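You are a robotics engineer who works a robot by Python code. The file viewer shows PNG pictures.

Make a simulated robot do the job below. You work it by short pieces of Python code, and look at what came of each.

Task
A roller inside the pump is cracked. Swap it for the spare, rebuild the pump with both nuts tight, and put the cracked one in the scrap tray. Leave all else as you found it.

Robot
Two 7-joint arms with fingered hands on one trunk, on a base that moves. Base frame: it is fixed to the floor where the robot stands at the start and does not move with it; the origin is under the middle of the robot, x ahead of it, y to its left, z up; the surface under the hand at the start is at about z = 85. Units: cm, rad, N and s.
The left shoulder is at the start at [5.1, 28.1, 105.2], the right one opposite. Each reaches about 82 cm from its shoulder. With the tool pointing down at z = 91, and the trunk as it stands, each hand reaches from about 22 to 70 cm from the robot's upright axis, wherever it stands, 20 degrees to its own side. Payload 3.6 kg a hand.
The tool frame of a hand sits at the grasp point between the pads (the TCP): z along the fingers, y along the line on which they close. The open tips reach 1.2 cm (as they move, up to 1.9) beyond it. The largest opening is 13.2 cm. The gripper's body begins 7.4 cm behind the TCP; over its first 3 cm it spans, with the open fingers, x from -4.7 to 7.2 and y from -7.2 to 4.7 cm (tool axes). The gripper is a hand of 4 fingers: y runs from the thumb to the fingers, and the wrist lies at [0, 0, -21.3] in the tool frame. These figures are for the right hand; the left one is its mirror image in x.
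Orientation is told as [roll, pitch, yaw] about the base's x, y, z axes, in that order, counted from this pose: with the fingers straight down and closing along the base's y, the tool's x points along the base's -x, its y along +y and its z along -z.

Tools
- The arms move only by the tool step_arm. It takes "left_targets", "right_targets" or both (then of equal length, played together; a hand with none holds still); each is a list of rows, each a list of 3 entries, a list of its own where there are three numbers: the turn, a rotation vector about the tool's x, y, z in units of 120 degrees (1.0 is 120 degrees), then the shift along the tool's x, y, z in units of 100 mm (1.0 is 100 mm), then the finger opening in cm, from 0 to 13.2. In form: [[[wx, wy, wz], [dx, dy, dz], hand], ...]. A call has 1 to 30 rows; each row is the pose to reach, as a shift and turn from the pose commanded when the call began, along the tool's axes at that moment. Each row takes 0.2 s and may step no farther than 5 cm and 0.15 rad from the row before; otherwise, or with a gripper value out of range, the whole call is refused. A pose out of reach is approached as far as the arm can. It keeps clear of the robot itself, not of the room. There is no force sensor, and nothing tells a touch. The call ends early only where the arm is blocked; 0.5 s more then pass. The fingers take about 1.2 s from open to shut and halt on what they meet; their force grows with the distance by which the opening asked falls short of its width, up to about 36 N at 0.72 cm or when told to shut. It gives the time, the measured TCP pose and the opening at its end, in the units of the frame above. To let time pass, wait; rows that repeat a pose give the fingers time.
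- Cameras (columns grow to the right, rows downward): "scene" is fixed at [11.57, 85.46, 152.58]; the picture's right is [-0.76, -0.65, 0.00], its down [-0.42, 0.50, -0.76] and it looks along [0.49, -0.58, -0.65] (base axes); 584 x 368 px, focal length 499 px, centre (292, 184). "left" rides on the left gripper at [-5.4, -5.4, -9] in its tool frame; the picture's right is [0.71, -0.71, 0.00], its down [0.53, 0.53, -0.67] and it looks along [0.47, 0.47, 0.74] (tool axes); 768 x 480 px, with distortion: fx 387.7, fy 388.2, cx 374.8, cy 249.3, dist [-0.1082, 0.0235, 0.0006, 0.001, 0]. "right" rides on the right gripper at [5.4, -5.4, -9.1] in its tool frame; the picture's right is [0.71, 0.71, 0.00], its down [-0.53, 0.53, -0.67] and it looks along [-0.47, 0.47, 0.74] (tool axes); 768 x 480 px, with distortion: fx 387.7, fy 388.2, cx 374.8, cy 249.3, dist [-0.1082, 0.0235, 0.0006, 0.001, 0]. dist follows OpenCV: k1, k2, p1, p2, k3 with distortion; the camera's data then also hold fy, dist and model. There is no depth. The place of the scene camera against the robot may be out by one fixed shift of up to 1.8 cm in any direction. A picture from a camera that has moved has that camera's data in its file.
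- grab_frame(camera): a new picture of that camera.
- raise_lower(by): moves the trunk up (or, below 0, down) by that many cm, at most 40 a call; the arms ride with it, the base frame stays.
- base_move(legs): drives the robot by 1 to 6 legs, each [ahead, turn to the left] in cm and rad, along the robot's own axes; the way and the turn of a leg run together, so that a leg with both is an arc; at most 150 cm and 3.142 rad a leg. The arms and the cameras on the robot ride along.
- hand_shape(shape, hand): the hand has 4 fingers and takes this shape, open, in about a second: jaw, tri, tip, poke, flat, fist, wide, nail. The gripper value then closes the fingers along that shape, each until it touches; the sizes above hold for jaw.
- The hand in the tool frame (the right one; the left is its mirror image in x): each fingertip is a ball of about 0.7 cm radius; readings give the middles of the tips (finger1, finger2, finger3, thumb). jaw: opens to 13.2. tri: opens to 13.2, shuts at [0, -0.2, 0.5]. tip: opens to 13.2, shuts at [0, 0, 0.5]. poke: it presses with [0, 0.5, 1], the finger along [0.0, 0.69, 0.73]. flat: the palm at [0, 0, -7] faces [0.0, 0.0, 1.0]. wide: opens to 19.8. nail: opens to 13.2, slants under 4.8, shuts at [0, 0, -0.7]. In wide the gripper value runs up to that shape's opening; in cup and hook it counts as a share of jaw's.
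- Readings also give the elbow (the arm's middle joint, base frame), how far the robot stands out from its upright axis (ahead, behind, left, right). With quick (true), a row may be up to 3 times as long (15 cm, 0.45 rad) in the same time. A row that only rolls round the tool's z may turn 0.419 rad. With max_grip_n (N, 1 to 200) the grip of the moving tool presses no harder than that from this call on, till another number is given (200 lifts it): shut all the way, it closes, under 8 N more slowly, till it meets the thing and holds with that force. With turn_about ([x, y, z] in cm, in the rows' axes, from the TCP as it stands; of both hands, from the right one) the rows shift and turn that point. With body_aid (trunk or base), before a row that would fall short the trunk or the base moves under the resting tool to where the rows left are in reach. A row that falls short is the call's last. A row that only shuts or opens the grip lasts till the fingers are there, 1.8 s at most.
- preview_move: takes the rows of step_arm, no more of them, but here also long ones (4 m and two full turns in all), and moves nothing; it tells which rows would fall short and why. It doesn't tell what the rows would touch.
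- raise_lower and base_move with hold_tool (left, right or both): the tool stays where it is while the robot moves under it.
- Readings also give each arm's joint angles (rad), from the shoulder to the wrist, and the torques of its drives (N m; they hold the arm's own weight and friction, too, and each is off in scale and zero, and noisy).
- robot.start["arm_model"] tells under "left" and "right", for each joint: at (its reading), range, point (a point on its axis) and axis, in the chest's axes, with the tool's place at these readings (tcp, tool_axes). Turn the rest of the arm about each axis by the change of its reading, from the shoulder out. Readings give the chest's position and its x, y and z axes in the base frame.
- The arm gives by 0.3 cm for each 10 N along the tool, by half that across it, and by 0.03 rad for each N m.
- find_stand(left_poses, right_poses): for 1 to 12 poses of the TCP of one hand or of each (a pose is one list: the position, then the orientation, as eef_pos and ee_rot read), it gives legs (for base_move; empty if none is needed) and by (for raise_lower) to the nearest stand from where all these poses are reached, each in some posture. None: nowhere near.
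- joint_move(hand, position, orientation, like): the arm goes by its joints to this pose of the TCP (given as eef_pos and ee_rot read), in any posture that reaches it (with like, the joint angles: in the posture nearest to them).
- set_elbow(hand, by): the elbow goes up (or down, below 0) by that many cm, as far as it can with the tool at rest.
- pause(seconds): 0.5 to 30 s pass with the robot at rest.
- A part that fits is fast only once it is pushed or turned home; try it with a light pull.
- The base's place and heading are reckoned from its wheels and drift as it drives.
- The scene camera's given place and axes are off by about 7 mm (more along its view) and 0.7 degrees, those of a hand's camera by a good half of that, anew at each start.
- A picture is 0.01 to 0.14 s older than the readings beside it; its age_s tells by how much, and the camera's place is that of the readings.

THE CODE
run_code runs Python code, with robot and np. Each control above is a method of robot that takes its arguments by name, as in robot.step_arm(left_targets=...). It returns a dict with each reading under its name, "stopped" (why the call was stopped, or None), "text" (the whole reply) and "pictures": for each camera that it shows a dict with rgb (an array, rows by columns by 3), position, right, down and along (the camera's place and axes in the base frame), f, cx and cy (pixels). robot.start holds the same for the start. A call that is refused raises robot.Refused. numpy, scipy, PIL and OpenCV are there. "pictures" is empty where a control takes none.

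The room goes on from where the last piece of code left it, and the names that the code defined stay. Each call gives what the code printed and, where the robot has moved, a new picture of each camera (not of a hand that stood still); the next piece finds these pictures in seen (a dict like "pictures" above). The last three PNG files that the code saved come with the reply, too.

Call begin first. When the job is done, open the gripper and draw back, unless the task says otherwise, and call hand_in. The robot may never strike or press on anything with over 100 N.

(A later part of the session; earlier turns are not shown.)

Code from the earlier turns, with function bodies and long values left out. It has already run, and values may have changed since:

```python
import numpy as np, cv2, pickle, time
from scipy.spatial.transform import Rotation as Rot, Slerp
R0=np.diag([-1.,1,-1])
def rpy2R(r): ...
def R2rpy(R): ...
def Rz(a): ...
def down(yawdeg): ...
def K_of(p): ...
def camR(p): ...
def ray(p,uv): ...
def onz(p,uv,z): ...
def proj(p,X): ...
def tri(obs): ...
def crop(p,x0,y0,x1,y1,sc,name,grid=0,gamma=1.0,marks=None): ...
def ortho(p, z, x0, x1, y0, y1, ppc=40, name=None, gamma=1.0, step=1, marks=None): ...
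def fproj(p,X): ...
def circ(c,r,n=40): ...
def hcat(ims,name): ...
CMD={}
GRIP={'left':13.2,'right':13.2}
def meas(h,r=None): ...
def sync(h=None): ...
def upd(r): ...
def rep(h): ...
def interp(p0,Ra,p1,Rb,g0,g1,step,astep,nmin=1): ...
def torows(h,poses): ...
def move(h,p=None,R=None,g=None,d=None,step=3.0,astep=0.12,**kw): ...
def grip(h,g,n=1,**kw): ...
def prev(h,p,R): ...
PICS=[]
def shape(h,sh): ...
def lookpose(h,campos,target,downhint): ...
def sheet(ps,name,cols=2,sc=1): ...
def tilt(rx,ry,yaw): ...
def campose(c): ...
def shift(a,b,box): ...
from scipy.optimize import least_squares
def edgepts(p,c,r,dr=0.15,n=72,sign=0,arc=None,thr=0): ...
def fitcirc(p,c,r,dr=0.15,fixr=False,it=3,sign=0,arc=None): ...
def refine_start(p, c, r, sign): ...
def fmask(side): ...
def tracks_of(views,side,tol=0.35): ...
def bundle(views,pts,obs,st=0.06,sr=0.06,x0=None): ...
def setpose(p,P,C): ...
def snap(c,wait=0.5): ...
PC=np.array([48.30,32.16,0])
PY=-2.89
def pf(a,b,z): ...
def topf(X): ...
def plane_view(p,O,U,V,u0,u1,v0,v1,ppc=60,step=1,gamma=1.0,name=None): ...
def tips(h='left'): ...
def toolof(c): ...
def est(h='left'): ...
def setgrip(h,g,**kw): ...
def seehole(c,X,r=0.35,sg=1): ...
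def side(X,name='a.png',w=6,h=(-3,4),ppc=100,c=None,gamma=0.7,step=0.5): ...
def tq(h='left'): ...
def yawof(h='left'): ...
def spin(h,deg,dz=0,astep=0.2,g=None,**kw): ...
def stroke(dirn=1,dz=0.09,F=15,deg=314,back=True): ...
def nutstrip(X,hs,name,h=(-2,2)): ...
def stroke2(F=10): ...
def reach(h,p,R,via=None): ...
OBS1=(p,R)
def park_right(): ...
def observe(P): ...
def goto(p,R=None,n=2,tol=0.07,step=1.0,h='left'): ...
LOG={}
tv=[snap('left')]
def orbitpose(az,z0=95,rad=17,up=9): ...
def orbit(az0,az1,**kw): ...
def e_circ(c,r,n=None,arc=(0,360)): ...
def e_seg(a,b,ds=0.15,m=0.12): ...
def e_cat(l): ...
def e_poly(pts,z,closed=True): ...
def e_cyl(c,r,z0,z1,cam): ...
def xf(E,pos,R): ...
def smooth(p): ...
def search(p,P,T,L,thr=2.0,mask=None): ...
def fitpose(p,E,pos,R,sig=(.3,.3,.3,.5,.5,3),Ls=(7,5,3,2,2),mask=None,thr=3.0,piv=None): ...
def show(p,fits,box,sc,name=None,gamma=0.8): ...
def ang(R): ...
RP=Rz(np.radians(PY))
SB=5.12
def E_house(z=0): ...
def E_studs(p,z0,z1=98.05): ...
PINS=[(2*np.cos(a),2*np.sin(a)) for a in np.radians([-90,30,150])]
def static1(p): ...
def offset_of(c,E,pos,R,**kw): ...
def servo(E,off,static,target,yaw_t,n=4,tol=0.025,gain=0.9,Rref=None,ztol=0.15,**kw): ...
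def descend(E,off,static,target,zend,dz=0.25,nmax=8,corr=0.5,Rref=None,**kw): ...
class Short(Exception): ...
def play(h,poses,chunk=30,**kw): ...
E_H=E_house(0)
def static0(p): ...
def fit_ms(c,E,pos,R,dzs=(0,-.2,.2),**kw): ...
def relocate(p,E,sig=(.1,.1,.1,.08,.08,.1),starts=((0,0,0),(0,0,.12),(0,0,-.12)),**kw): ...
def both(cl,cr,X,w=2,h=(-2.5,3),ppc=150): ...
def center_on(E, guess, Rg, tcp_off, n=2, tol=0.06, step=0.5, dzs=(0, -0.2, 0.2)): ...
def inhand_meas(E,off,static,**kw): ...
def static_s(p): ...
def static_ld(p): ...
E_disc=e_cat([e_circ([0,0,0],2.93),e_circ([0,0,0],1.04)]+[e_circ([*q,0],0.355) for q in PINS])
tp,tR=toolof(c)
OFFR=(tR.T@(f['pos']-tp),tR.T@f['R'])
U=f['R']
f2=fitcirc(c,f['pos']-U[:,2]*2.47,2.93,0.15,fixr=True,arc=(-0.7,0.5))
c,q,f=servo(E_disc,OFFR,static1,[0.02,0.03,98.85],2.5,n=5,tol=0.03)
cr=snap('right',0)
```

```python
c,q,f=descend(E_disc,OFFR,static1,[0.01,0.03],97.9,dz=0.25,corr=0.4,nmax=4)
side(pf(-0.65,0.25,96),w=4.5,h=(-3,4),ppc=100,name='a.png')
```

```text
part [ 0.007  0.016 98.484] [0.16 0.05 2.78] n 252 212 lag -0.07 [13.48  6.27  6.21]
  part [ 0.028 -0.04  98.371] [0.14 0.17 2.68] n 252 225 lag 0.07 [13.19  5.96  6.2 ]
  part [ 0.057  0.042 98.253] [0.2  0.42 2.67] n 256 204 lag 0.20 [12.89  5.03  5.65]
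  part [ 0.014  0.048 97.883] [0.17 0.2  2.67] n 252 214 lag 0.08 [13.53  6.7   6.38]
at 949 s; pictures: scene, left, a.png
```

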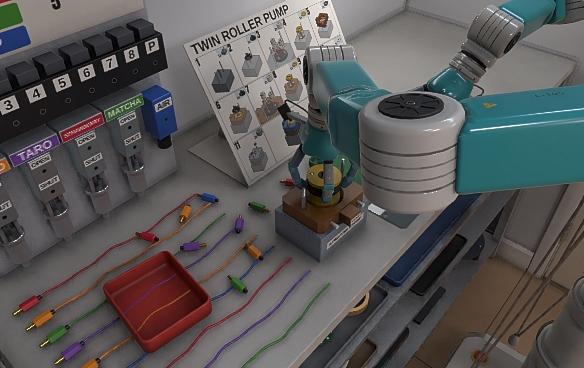

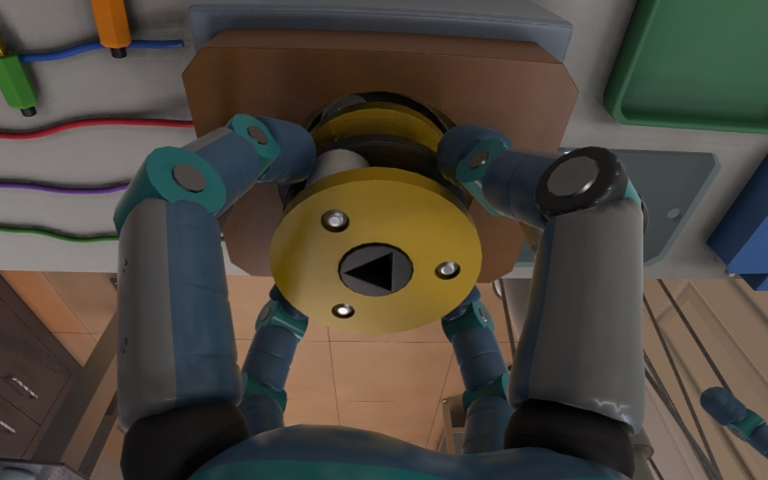

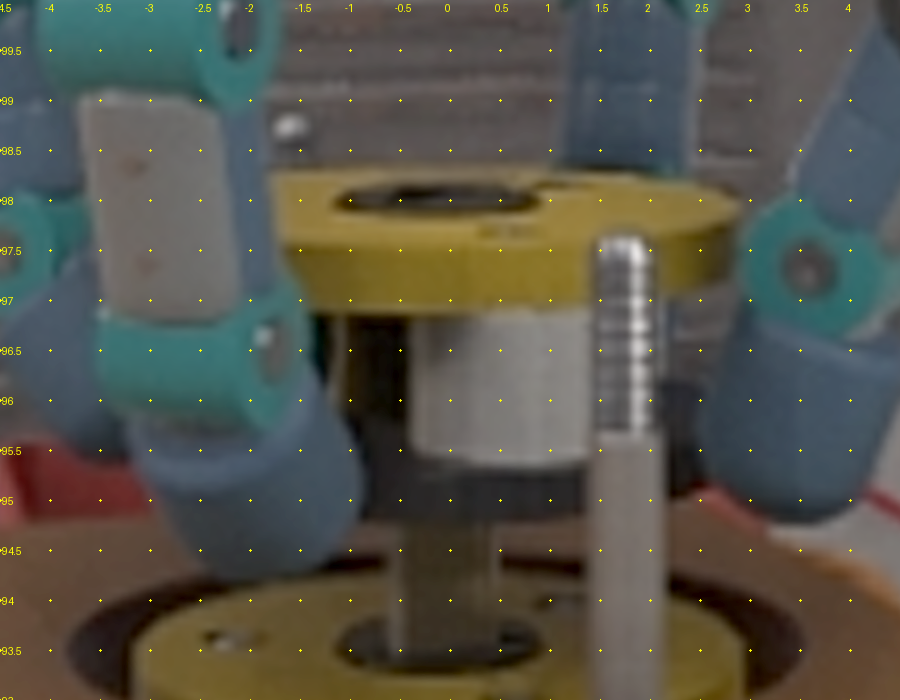

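```python
c,q,f=descend(E_disc,OFFR,static1,[0.01,0.03],96.45,dz=0.4,corr=0.3,nmax=4); rep('left')
side(pf(-0.65,0.25,95),w=4.5,h=(-3,4),ppc=100,name='a.png')
```

```text
part [ 0.018  0.041 97.655] [0.31 0.08 2.6 ] n 252 218 lag 0.17 [13.42  6.23  6.21]
  part [ 0.006  0.04  97.181] [ 0.31 -0.14  2.74] n 257 214 lag 0.10 [14.    6.75  6.35]
  part [ 0.012  0.043 96.843] [ 0.21 -0.    2.63] n 254 210 lag 0.16 [12.8   7.52  5.62]
  part [-0.022  0.049 96.422] [ 0.01 -0.1   2.5 ] n 251 203 lag 0.13 [11.38  5.97  4.99]
left t 956.2 pos [48.25, 32.3, 94.96] rpy [-0.1  0.1 44.2] w 5.48 q [1.115, 1.07, -1.278, 1.616, -1.684, 1.33, -0.024] | cmd [48.38 32.29 94.97]
at 956 s; pictures: scene, left, a.png
```

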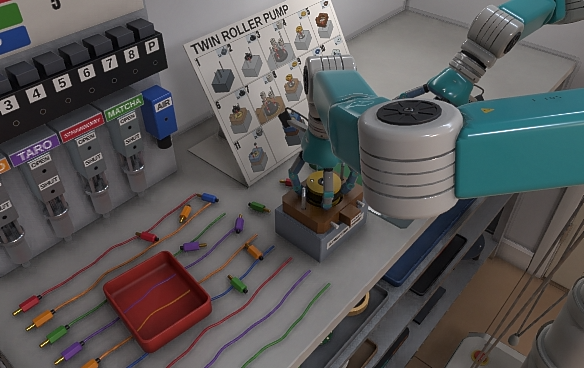

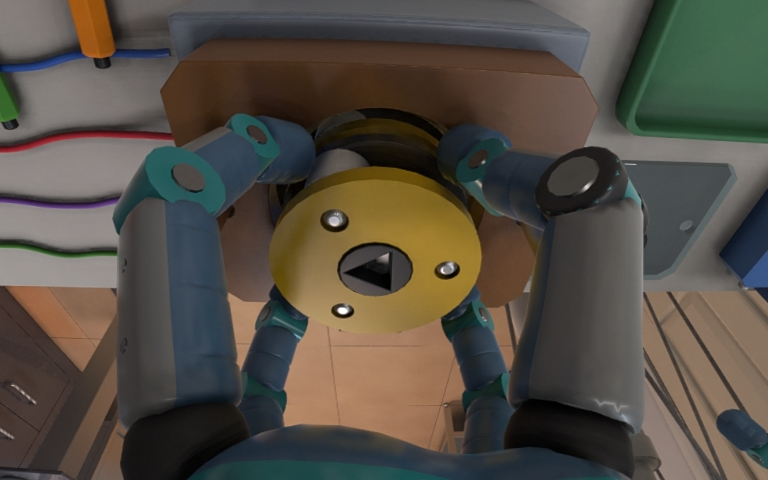

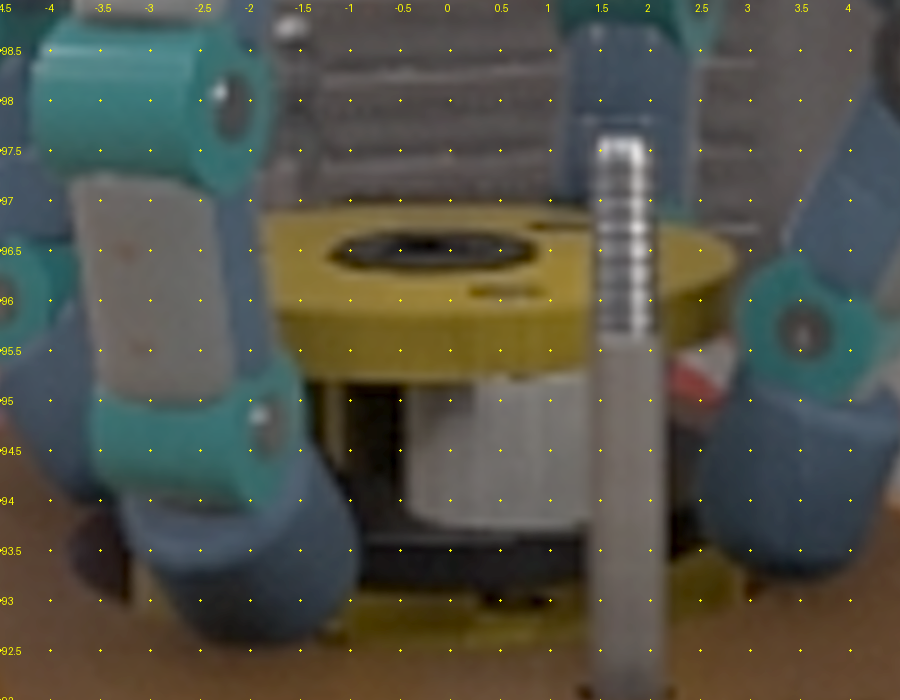

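```python
move('left',d=[0,0,0.08]); grip('left',7.3); move('left',d=[0,0,1.6],step=0.5); c=snap('left'); cr=snap('right',0)
q=relocate(c,static1(c)); f=fit_ms(q,E_disc,pf(0,0,96.2),Rz(np.radians(PY+2.5))); print(topf(f['pos']),ang(RP.T@f['R']),f['n'])
move('left',d=[0,0,6],step=1.5); cr=snap('right')
hcat([crop(x['rgb'][::-1,::-1],290,190,460,320,5,None,gamma=0.7) for x in (PICS[[i for i,p in enumerate(PICS) if p is LOG['blue_5']][0]+2],cr)],'a.png')
move('left',pf(-1.0,0,103),down(PY)); shape('left','wide'); GRIP['left']=19.8; setgrip('left',14.6)
def static_b(p): return e_cat([xf(E_house(93.7),PC,RP),E_studs(p,93.9)])
c=goto(pf(-1.1,0.03,101.0),n=1); LOG['pre_blue']=c
q=relocate(c,static_b(c)); f=fit_ms(q,E_disc,pf(0,0,96.2),Rz(np.radians(PY+2.5))); print(q['fit']['x'],topf(f['pos']),ang(RP.T@f['R']),f['n']); UD=(f['pos'],f['R'])
q=relocate(c,E_studs(c,93.9)); f=fit_ms(q,E_disc,pf(0,0,96.2),Rz(np.radians(PY+2.5))); fh=fit_ms(q,E_H,pf(0,0,93.7),RP); print(q['fit']['x'],topf(f['pos']),topf(fh['pos']),ang(RP.T@fh['R']))
```

```text
[-0.04  -0.023 96.16 ] [-0.009 -0.197  2.371] 258
goto err [0.03 0.11 0.04] rot [-0.22  0.09 -0.02]
[-0.04  -0.005  0.115 -0.173  0.156  0.186] [-0.033 -0.027 96.173] [ 0.14  -0.295  2.251] 249
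[-0.098 -0.034  0.016  0.007 -0.003  0.116] [-0.021 -0.046 96.265] [ 0.003 -0.089 93.82 ] [ 0.329 -0.11  -0.065]
at 970 s; pictures: scene, left, a.png
```

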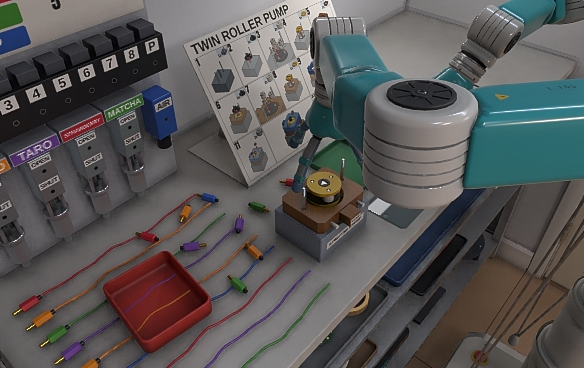

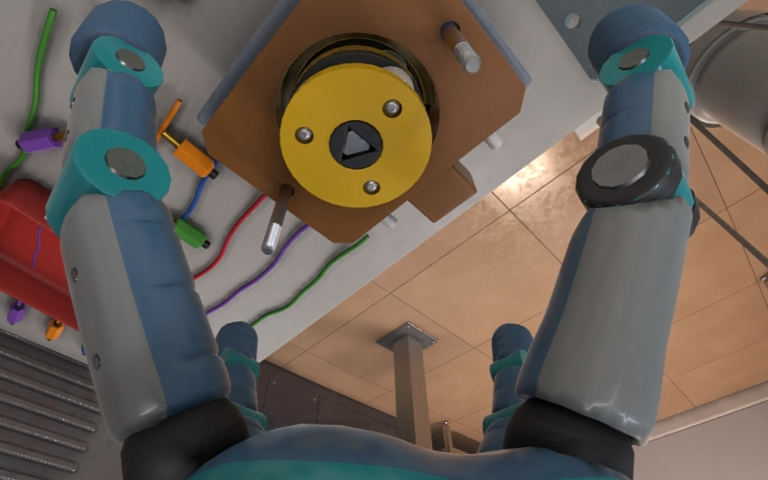

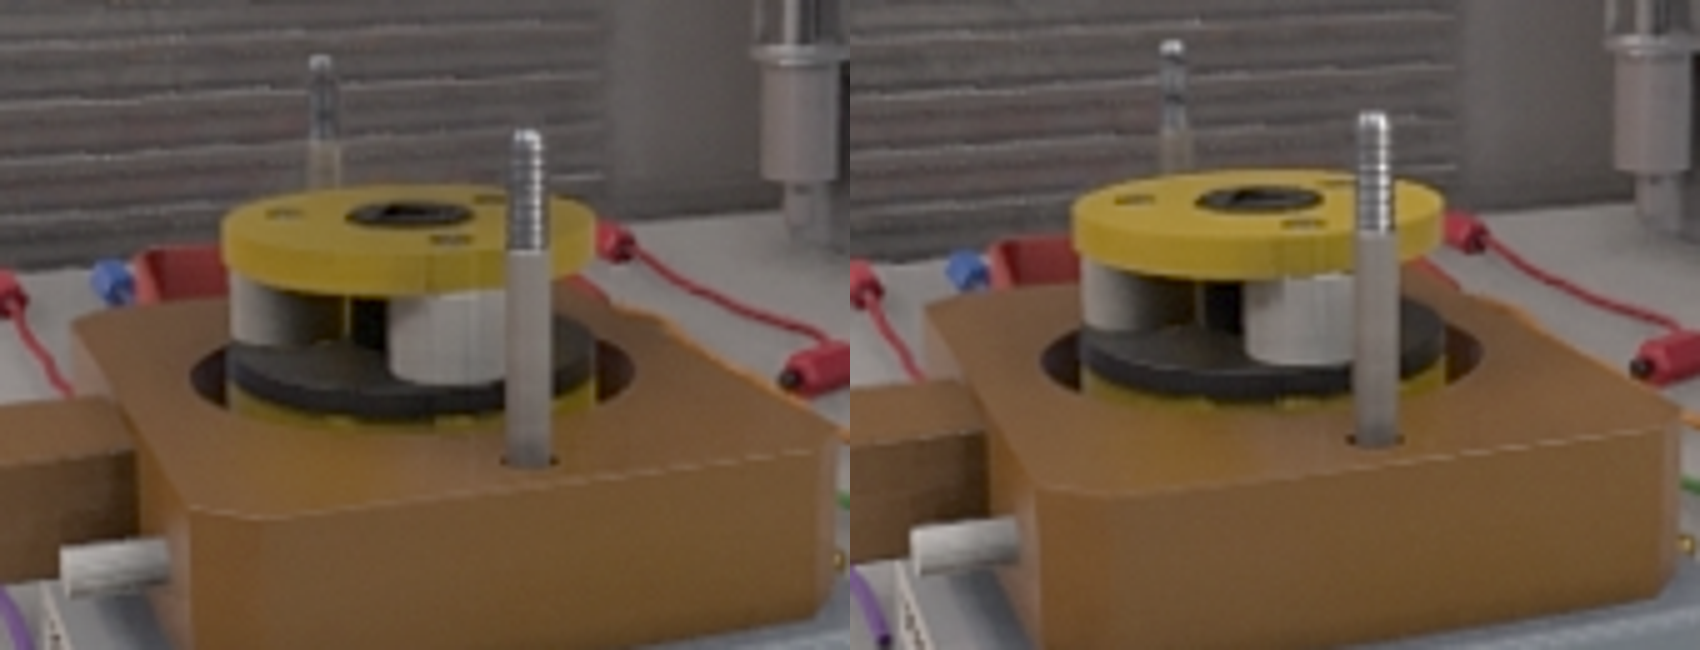

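```python
move('left',d=[0,0,2.5],step=1.5); park_right()
move('left',[41.1,0.95,103],down(0)); move('left',[41.1,0.95,92],step=2)
c,f=center_on(E_H,[42.1,0.85,87.6],np.eye(3),[-1.1,0,3.0],n=1)
c,f=center_on(E_H,[42.1,0.85,87.6],np.eye(3),[-1.1,0,-0.6],n=2,tol=0.1)
grip('left',0,max_grip_n=15); rep('left'); print(tips()); move('left',d=[0,0,3],step=0.6); c=snap('left')
tp,tR=toolof(c); f=fit_ms(c,E_H,tp+[1.1,0,0.6],np.eye(3)); OFFH=(tR.T@(f['pos']-tp),tR.T@f['R']); print(OFFH[0],ang(f['R']),f['n'],ang(tR@R0))
show(c,[f],(100,0,700,420),2,'a.png')
for k in ('blue_pre','blue_seat','blue_1','blue_2','blue_4','blue_5'):
    c=LOG[k]; tp=toolof(c)[0]; z=96.35 if k in('blue_pre',) else tp[2]+0.6
    fh=fit_ms(c,E_H,pf(0,0,z),RP); fd=fit_ms(c,E_disc,pf(-0.02,0.05,96.2),RP)
    print(k,'house',topf(fh['pos']).round(2),ang(RP.T@fh['R']).round(2),fh['n'],'disc',topf(fd['pos']).round(2),fd['n'],'diff',(topf(fh['pos'])-topf(fd['pos'])).round(2))
```

```text
part [42.26  0.9  87.53] [-0.3  0.1  0.1] 315 err [-0.08 -0.25 -1.3 ]
  part [42.13  0.9  87.56] [-0.3  0.1  0. ] 307 err [ 0.04  0.23 -0.09]
  part [42.13  0.91 87.56] [-0.2  0.1  0. ] 302 err [ 0.04  0.23 -3.7 ]
  part [42.07  0.9  87.56] [-0.3 -0.2  0.2] 259 err [ 0.2   0.01 -0.07]
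  part [42.1   0.91 87.5 ] [-0.2  0.   0.1] 247 err [-0.    0.03 -0.01]
left t 986.6 pos [41.07, 0.97, 86.88] rpy [ 0.2 -0.2 -0.1] w 11.83 q [1.234, 0.283, -1.489, 1.405, -1.876, 1.302, -0.175] | cmd [41.23  0.93 86.94]
[[-6.31  0.    0.62]
 [ 0.03  6.59  0.6 ]
 [ 6.5   0.03  0.56]
 [-0.04 -6.66  0.64]]
[-1.153 -0.084 -0.693] [-0.334 -0.479  0.195] 256 [ 0.101 -0.194 -0.197]
blue_pre house [-0.02 -0.05 96.34] [-0.39 -0.2   0.33] 259 disc [-0.03 -0.03 96.2 ] 260 diff [ 0.01 -0.02  0.13]
blue_seat house [ 0.07 -0.12 96.41] [-0.31 -0.56  0.62] 281 disc [-0.02 -0.03 96.19] 258 diff [ 0.09 -0.1   0.22]
blue_1 house [ 0.05 -0.2  97.11] [-0.47 -0.39  0.57] 258 disc [-0.04 -0.09 96.16] 258 diff [ 0.09 -0.11  0.95]
blue_2 house [ 0.09  0.01 98.4 ] [-0.51 -0.32  0.39] 250 disc [-0.01  0.09 96.2 ] 199 diff [ 0.1  -0.08  2.19]
blue_4 house [  0.06   0.01 100.23] [-0.27 -0.41  0.01] 223 disc [-0.01  0.02 96.21] 187 diff [ 0.07 -0.02  4.02]
blue_5 house [  0.09  -0.06 101.56] [-0.25 -0.37  0.04] 221 disc [-0.02  0.04 96.29] 172 diff [ 0.11 -0.11  5.26]
at 989 s; pictures: scene, right, left, a.png
```

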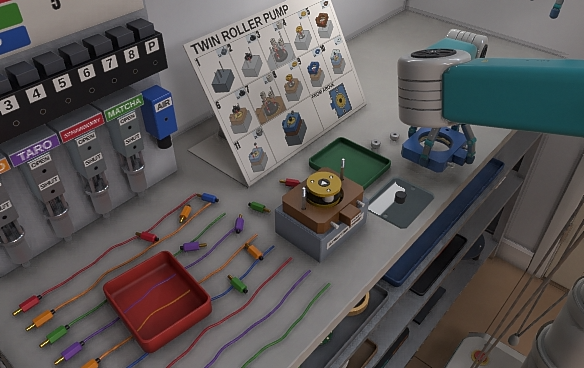

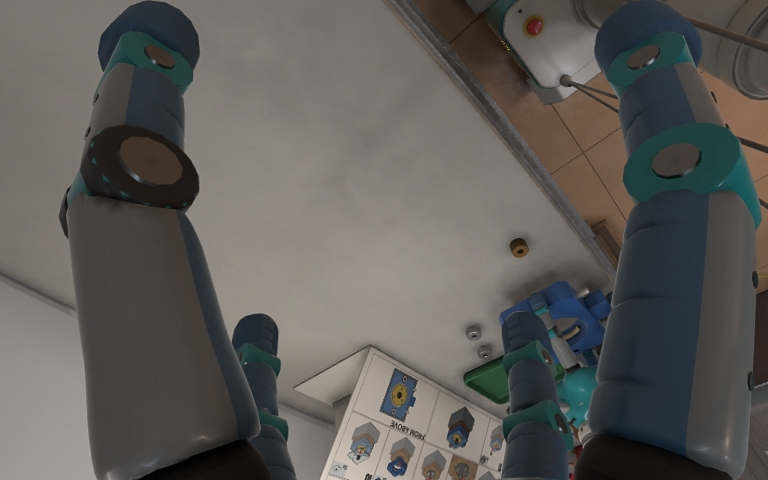

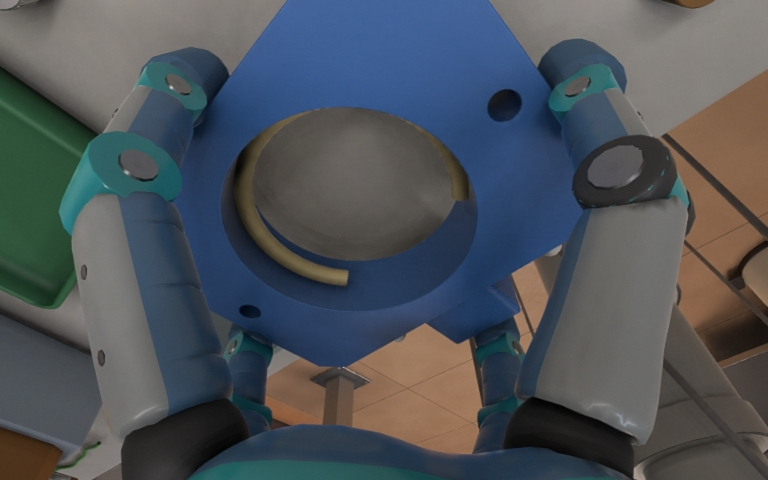

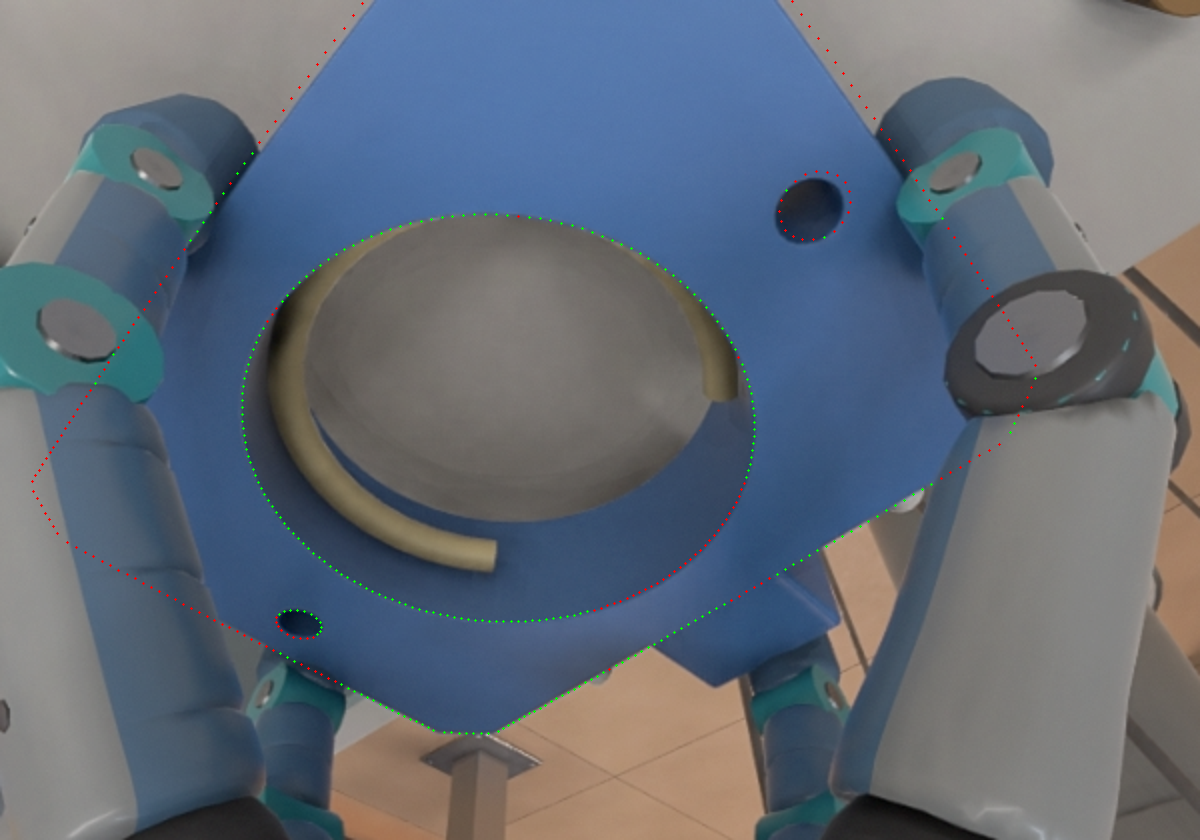

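```python
cbl=PICS[-1]
def E_hdim(d,z=0):
    A,B,ch,rb,rh,sb=d
    O=[(A,B-ch),(A-ch,B),(-A+ch,B),(-A,B-ch),(-A,-B+ch),(-A+ch,-B),(A-ch,-B),(A,-B+ch)]
    def seg(a,b,n):
        a=np.array([*a,z]);b=np.array([*b,z]);t=(b-a)/np.linalg.norm(b-a);return a+np.outer(np.linspace(.04,.96,n),b-a),np.tile(t,(n,1))
    return e_cat([seg(O[i],O[(i+1)%8],[7,50,7,70][i%4]) for i in range(8)]+[e_circ([0,0,z],rb,n=120),e_circ([0,sb,z],rh,n=36),e_circ([0,-sb,z],rh,n=36)])
d0=np.array([4.68,6.07,0.8,3.52,0.39,5.12]); vs=[(tv[1],pf(0,0,96.35),RP),(tv[2],pf(0,0,96.35),RP),(tv[0],pf(0,0,96.35),RP),(LOG['blue_rel2'],[42.1,0.81,87.65],np.eye(3)),(LOG['blue_above'],pf(0,0,96.35),RP),(LOG['brown_rel2'],[40.03,17.5,88.06],Rz(0.01)),(cbl,toolof(cbl)[0]+[1.1,0,0.6],np.eye(3))]
ps=[fit_ms(c,E_hdim(d0),p,R) for c,p,R in vs]; ps=[(f['pos'],f['R']) for f in ps]
for L in (4,3,2):
    ob=[search(v[0],*xf(E_hdim(d0),*p),L,3.0) for v,p in zip(vs,ps)]
    def fj(x):
        E=E_hdim([*x[:5],5.12]);out=[]
        for i,(v,p,(q,n,ok)) in enumerate(zip(vs,ps,ob)):
            y=x[5+6*i:11+6*i];P,_=xf(E,p[0]+y[:3],Rot.from_rotvec(np.radians(y[3:])).as_matrix()@p[1]);out+=[((fproj(v[0],P[ok])-q[ok])*n[ok]).sum(1),y/np.array([.5,.5,.5,.5,.5,2])*0.3]
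        return np.concatenate(out)
    so=least_squares(fj,np.r_[d0[:5],np.zeros(6*len(vs))],loss='cauchy',f_scale=L/5);d0[:5]=so.x[:5]
    ps=[(p[0]+so.x[5+6*i:8+6*i],Rot.from_rotvec(np.radians(so.x[8+6*i:11+6*i])).as_matrix()@p[1]) for i,p in enumerate(ps)]
    print(d0)
for p in ps: print(p[0],ang(p[1]))
E_H=E_hdim(d0); HD=d0.copy()
def E_house(z=0): return E_hdim(HD,z)
tp,tR=toolof(cbl); f=fit_ms(cbl,E_H,tp+[1.1,0,0.6],np.eye(3)); OFFH=(tR.T@(f['pos']-tp),tR.T@f['R']); print(OFFH[0],ang(f['R']),f['n'])
show(cbl,[f],(100,0,700,420),2,'a.png')
for k in ('blue_pre','blue_seat','blue_1','blue_2','blue_4','blue_5'):
    c=LOG[k]; tp=toolof(c)[0]; z=96.35 if k in('blue_pre',) else tp[2]+0.6
    fh=fit_ms(c,E_H,pf(0,0,z),RP); fd=fit_ms(c,E_disc,pf(-0.02,0.05,96.2),RP)
    print(k,'house',topf(fh['pos']).round(2),ang(RP.T@fh['R']).round(2),fh['n'],'diff',(topf(fh['pos'])-topf(fd['pos'])).round(2))
c=LOG['pre_blue']; q=relocate(c,E_studs(c,93.9)); f=fit_ms(q,E_disc,pf(0,0,96.2),Rz(np.radians(PY+2.5))); fh=fit_ms(q,E_H,pf(0,0,93.7),RP); print(q['fit']['x'],topf(f['pos']),topf(fh['pos']),ang(RP.T@fh['R']))
```

```text
[4.719 6.099 0.801 3.551 0.383 5.12 ]
[4.722 6.101 0.799 3.552 0.384 5.12 ]
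[4.722 6.1   0.798 3.552 0.384 5.12 ]
[48.236 32.227 96.387] [ 0.272 -0.395 -2.55 ]
[48.272 32.145 96.345] [ 0.224 -0.291 -2.718]
[48.263 32.181 96.29 ] [-0.208 -0.221 -2.622]
[42.083  0.809 87.618] [-0.057 -0.209  0.011]
[48.213 32.121 96.344] [-0.033 -0.068 -2.779]
[40.002 17.501 88.012] [ 0.028 -0.286  0.466]
[42.252  1.063 90.528] [-0.091 -0.078  0.032]
[-1.086  0.001 -0.568] [-0.085 -0.074  0.031] 314
blue_pre house [-0.05 -0.06 96.29] [-0.08 -0.06  0.18] 325 diff [-0.02 -0.03  0.08]
blue_seat house [ 0.   -0.04 96.28] [-0.11 -0.16  0.4 ] 293 diff [ 0.02 -0.01  0.09]
blue_1 house [-0.02 -0.11 96.97] [-0.17  0.11  0.37] 283 diff [ 0.02 -0.02  0.81]
blue_2 house [ 0.02  0.1  98.25] [-0.24  0.24  0.32] 305 diff [0.03 0.01 2.05]
blue_4 house [  0.03   0.09 100.13] [-0.4   0.15  0.28] 302 diff [0.04 0.07 3.92]
blue_5 house [  0.06   0.02 101.46] [-0.37  0.21  0.23] 294 diff [ 0.07 -0.02  5.16]
[-0.098 -0.034  0.016  0.007 -0.003  0.116] [-0.021 -0.046 96.265] [-0.02  -0.039 93.77 ] [ 0.115 -0.332  0.   ]
at 989 s; pictures: a.png
```

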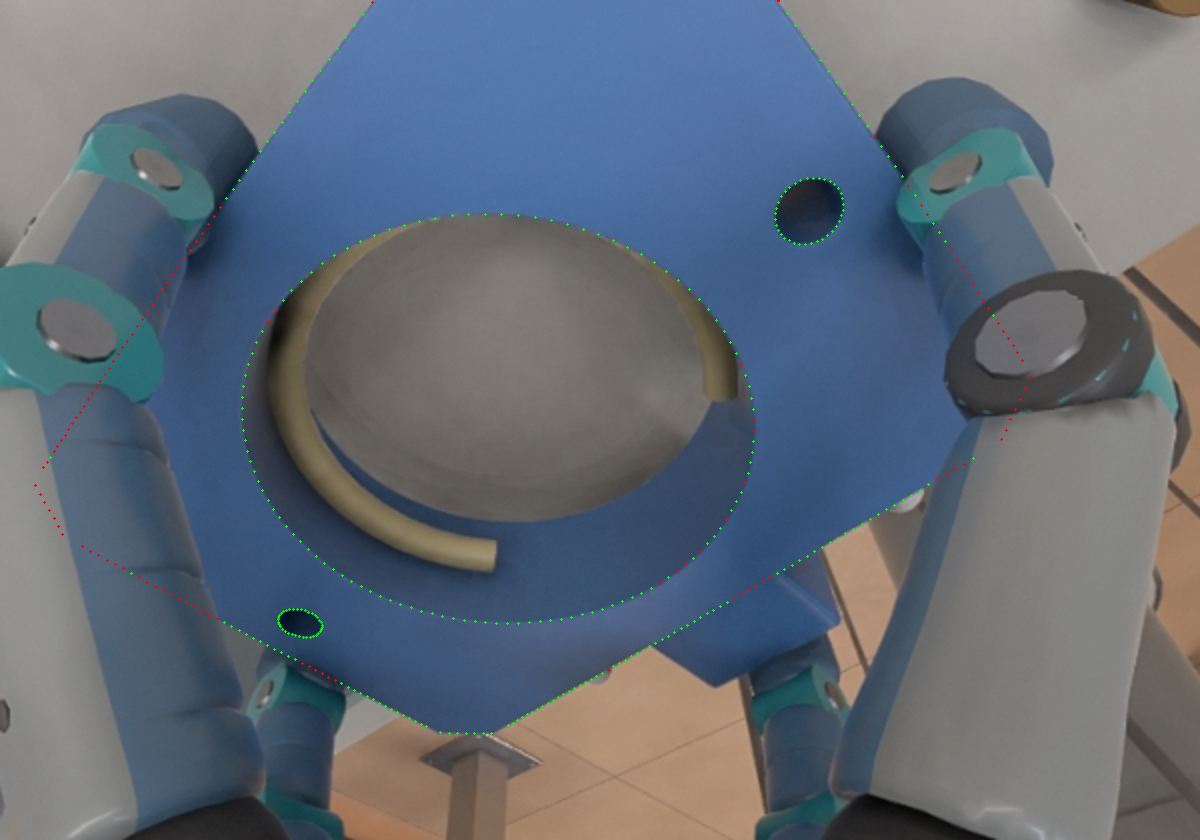

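```python
move('left',d=[0,0,13.5],step=2); move('left',[47.35,32.32,103.5],down(PY+0.0)); observe(OBS1)
def static_ud(p): return e_cat([xf(E_disc,pf(-0.02,-0.04,96.25),Rz(np.radians(PY+2.3))),e_cyl(pf(0,SB,0),0.3,93.9,97.5,p['position']),xf(E_H,pf(-0.02,-0.04,93.75),RP)])
move('left',d=[0,0,-2.3],step=0.7)
c,q,f=servo(E_H,OFFH,static_ud,[0.0,0.0,101.5],0.2,n=4,tol=0.05)
show(q,[q['fit'],f],(180,60,560,380),2.6,'b.png')
```

```text
part [  0.079   0.034 101.715] [-0.42  0.12  0.24] n 301 338 cam [-0.05  0.07 -0.02  0.16 -0.05  0.06] cmd [ 47.35  32.32 101.2 ]
  part [  0.117  -0.024 101.535] [-0.42  0.14  0.2 ] n 300 338 cam [-0.   -0.02 -0.02  0.08 -0.04 -0.03] cmd [ 47.28  32.29 101.01]
  part [ -0.044   0.038 101.468] [-0.45  0.12  0.24] n 296 323 cam [-0.04 -0.03  0.04  0.1  -0.1   0.05] cmd [ 47.17  32.32 101.01]
at 1002 s; pictures: scene, right, left, b.png
```

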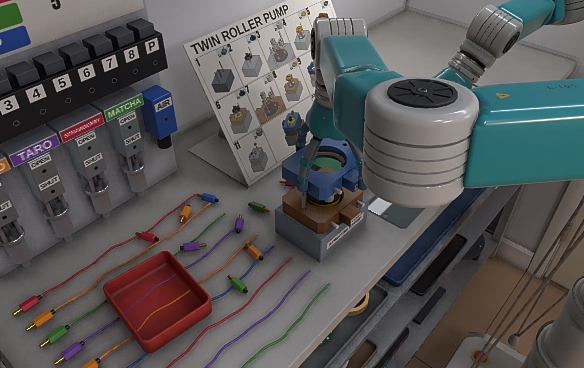

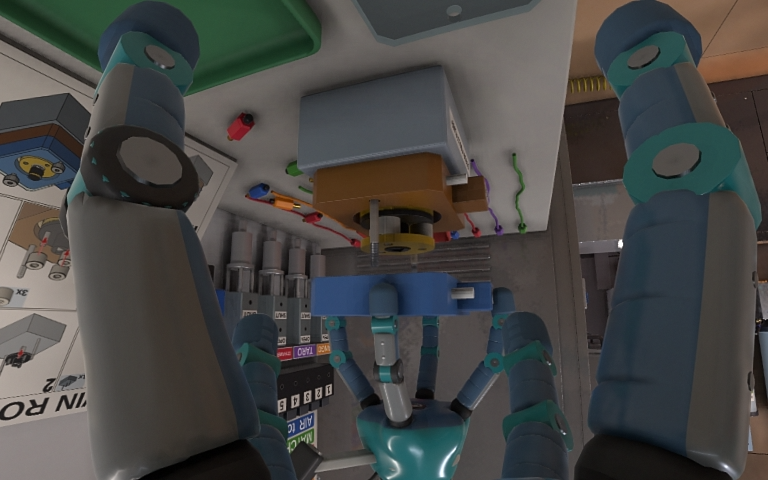

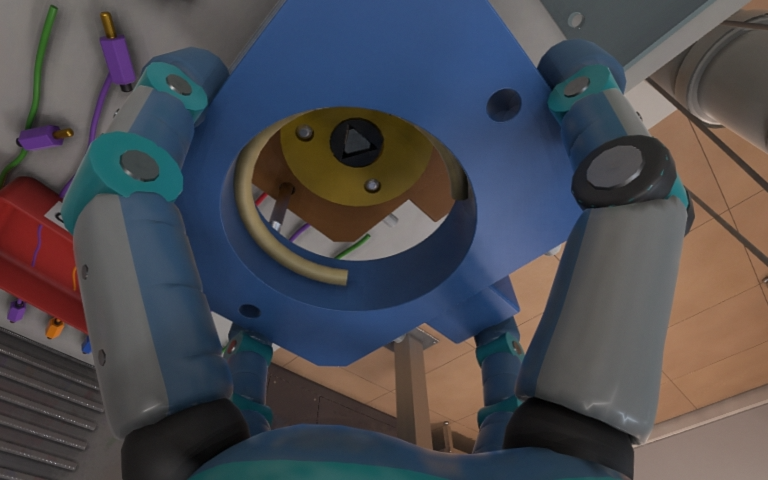

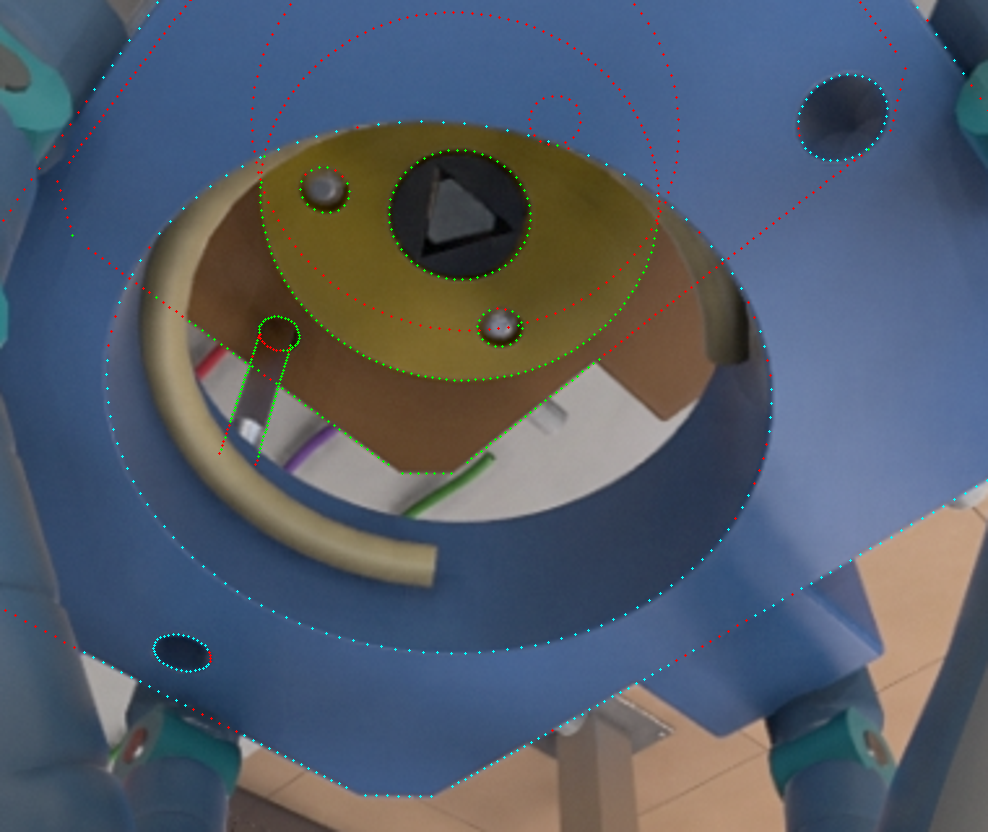

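```python
c,q,f=descend(E_H,OFFH,static_ud,[0.0,0.0],100.3,dz=0.35,corr=0.4,nmax=4)
if topf(f['pos'])[2]<100.55:
    c,q,f=descend(E_H,OFFH,static_ud,[0.0,0.0],96.36,dz=0.6,corr=0.3,nmax=8)
rep('left'); side(pf(-0.65,0.25,95),w=7,h=(-5,4),ppc=90,name='a.png')
```

```text
part [ -0.036   0.11  101.077] [-0.33  0.2   0.2 ] n 301 327 lag -0.04 [13.63  5.96  6.99]
  part [ -0.047  -0.072 100.819] [-0.33  0.14  0.21] n 296 314 lag 0.05 [13.63  6.31  7.18]
  part [  0.035   0.038 100.436] [-0.37  0.15  0.26] n 299 326 lag 0.01 [13.5   5.91  6.97]
  part [  0.041   0.013 100.365] [-0.37  0.15  0.23] n 296 309 lag 0.08 [13.32  6.38  6.95]
  part [-0.071 -0.06  99.685] [-0.15  0.21  0.1 ] n 308 294 lag -0.08 [13.84  5.99  6.72]
  part [ 0.029  0.006 99.123] [-0.26  0.16  0.23] n 312 260 lag -0.05 [13.95  6.23  7.07]
  part [ 0.077  0.067 98.463] [-0.26  0.23  0.13] n 305 255 lag -0.11 [13.9   6.57  7.05]
  part [-0.08  -0.026 97.882] [-0.01  0.08  0.1 ] n 271 270 lag -0.09 [13.57  6.23  6.73]
  part [ 0.036  0.028 97.239] [-0.08  0.17  0.13] n 276 308 lag -0.13 [13.61  6.44  6.85]
  part [-0.013  0.002 96.687] [-0.16  0.26  0.21] n 292 317 lag -0.08 [13.93  6.06  6.84]
  part [-0.067 -0.007 96.433] [-0.09  0.26  0.2 ] n 271 311 lag -0.01 [13.53  6.33  6.94]
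  part [-0.067  0.003 96.441] [-0.08  0.24  0.2 ] n 271 309 lag 0.07 [13.56  6.23  6.78]
left t 1023.5 pos [47.14, 32.22, 95.86] rpy [ 0.1 -0.2 -2.9] w 11.82 q [1.117, 1.107, -1.271, 1.684, -1.681, 1.342, -0.813] | cmd [47.22 32.28 95.82]
at 1024 s; pictures: scene, left, a.png
```

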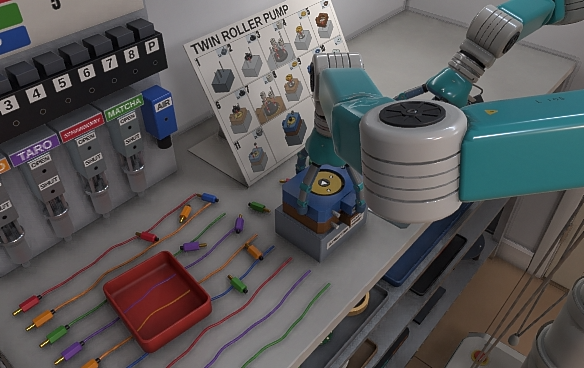

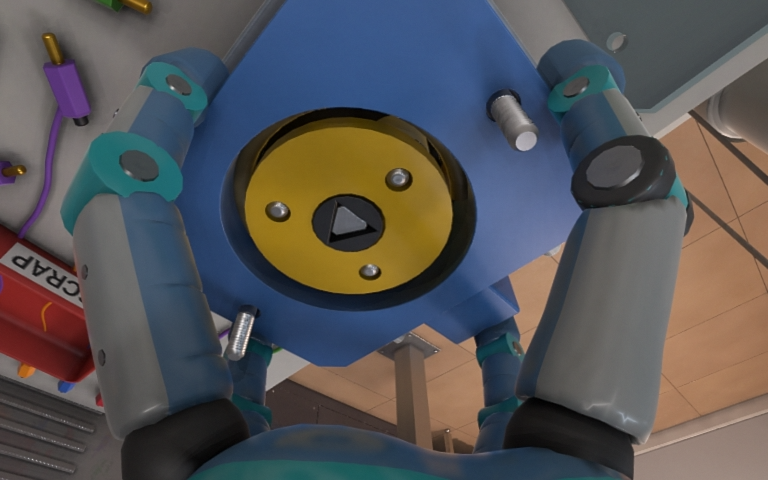

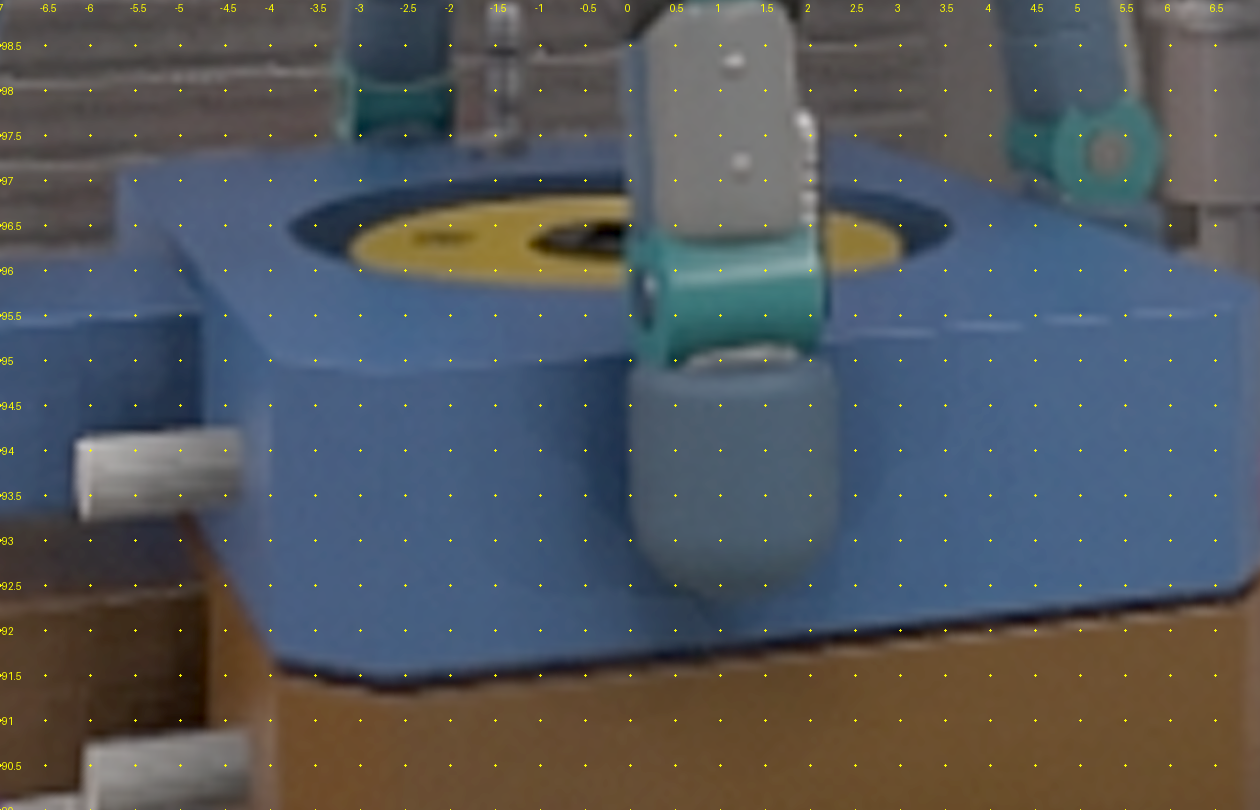

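```python
import inspect
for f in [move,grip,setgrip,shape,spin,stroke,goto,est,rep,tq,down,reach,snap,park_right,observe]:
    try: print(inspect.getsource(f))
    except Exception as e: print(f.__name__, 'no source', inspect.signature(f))
print(CMD, GRIP)
print(LOG.keys())
rep('left')
```

```text
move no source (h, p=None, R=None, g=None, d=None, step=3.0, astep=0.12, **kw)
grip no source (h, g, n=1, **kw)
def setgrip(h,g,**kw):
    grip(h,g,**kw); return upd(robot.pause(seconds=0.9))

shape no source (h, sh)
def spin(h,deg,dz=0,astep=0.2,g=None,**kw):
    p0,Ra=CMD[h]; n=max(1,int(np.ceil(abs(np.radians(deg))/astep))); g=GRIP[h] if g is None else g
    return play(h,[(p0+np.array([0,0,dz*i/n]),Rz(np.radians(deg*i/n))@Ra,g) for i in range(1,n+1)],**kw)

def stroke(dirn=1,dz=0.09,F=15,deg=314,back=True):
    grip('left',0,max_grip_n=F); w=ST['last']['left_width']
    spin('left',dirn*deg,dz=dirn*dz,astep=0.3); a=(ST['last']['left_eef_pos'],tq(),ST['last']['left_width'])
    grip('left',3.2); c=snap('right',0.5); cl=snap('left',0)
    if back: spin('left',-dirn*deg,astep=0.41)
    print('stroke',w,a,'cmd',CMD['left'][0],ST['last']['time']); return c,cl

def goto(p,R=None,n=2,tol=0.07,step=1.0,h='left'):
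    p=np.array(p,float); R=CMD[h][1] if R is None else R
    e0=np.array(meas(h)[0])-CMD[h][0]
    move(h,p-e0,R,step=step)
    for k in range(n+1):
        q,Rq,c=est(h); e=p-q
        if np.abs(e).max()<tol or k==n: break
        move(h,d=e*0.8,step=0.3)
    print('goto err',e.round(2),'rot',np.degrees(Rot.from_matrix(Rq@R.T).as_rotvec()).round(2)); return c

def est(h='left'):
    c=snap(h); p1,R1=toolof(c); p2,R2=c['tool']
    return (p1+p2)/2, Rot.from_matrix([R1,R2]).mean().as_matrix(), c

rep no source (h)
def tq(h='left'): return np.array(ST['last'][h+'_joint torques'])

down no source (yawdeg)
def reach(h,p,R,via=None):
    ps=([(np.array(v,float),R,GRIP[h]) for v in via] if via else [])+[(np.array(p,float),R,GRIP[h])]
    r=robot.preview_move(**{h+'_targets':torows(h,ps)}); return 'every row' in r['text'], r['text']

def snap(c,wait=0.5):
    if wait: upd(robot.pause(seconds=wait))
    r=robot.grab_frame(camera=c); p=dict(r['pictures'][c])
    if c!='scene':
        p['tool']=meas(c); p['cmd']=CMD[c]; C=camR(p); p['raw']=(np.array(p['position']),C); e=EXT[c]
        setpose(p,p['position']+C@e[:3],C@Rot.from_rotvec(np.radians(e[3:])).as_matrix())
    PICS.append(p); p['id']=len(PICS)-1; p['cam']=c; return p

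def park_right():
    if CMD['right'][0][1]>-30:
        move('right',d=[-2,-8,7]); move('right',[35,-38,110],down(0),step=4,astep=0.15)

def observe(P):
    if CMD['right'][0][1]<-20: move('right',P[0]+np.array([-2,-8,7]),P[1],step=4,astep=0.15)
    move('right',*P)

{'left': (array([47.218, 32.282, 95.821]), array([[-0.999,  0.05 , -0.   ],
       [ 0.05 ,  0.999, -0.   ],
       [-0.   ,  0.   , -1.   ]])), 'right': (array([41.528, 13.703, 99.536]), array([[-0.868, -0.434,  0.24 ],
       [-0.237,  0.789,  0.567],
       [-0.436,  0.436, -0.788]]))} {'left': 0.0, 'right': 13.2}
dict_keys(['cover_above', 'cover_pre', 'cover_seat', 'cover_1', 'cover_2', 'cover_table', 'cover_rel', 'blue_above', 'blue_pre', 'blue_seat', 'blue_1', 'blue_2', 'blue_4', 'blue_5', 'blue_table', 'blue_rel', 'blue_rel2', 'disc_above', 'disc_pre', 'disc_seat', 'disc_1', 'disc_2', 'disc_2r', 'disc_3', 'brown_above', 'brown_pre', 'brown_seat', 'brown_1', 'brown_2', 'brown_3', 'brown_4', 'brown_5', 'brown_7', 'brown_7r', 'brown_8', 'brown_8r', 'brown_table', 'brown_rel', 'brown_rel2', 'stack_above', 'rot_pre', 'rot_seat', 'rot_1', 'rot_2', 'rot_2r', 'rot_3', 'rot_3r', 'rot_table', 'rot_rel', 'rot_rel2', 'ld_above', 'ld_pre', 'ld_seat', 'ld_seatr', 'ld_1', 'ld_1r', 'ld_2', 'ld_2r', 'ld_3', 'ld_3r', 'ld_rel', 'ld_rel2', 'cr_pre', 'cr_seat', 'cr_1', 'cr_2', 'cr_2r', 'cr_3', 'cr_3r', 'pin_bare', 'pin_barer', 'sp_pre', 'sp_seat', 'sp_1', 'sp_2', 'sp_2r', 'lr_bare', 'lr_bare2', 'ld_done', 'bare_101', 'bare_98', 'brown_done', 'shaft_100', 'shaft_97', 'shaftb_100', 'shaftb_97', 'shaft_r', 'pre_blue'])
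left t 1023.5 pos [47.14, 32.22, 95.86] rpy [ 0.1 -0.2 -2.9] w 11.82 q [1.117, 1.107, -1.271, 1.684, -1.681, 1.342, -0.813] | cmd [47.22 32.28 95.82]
at 1024 s; pictures: none, as the robot has not moved
```

```python
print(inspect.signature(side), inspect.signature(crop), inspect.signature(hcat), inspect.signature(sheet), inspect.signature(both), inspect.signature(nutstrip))
move('left',d=[0,0,-0.1],step=0.1); rep('left'); print(tq())
move('left',d=[0,0,-0.1],step=0.1); rep('left'); print(tq())
```

```text
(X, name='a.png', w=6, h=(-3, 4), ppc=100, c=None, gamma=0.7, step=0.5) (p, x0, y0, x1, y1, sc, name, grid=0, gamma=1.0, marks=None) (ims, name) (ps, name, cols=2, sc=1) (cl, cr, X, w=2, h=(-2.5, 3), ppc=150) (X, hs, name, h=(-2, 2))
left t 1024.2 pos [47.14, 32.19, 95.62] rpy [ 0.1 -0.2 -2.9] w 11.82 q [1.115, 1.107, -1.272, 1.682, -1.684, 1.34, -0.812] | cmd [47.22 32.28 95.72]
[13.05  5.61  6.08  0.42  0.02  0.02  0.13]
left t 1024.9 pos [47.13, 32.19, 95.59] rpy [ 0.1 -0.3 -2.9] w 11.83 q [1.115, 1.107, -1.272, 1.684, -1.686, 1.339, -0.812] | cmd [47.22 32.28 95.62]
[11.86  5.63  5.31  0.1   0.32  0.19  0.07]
at 1025 s; pictures: scene
```

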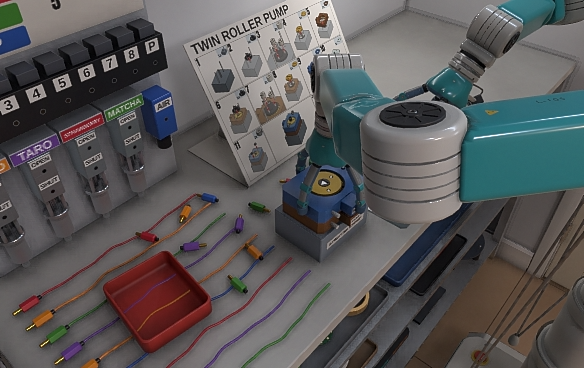

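```python
move('left',d=[0,0,0.04],step=0.1)
grip('left',14.6); rep('left'); print(tips())
cl=snap('left',0.8); cr=snap('right',0)
from PIL import Image
Image.fromarray(cl['rgb']).save('a.png'); Image.fromarray(cr['rgb']).save('b.png')
```

```text
left t 1027.2 pos [47.1, 32.32, 95.6] rpy [-0.1 -0.1 -2.9] w 14.41 q [1.114, 1.103, -1.272, 1.677, -1.684, 1.339, -0.815] | cmd [47.22 32.28 95.66]
[[-7.91  0.03  0.21]
 [-0.05  7.89  0.08]
 [ 7.85 -0.03  0.09]
 [-0.03 -7.87  0.15]]
at 1028 s; pictures: scene, left, a.png, b.png
```

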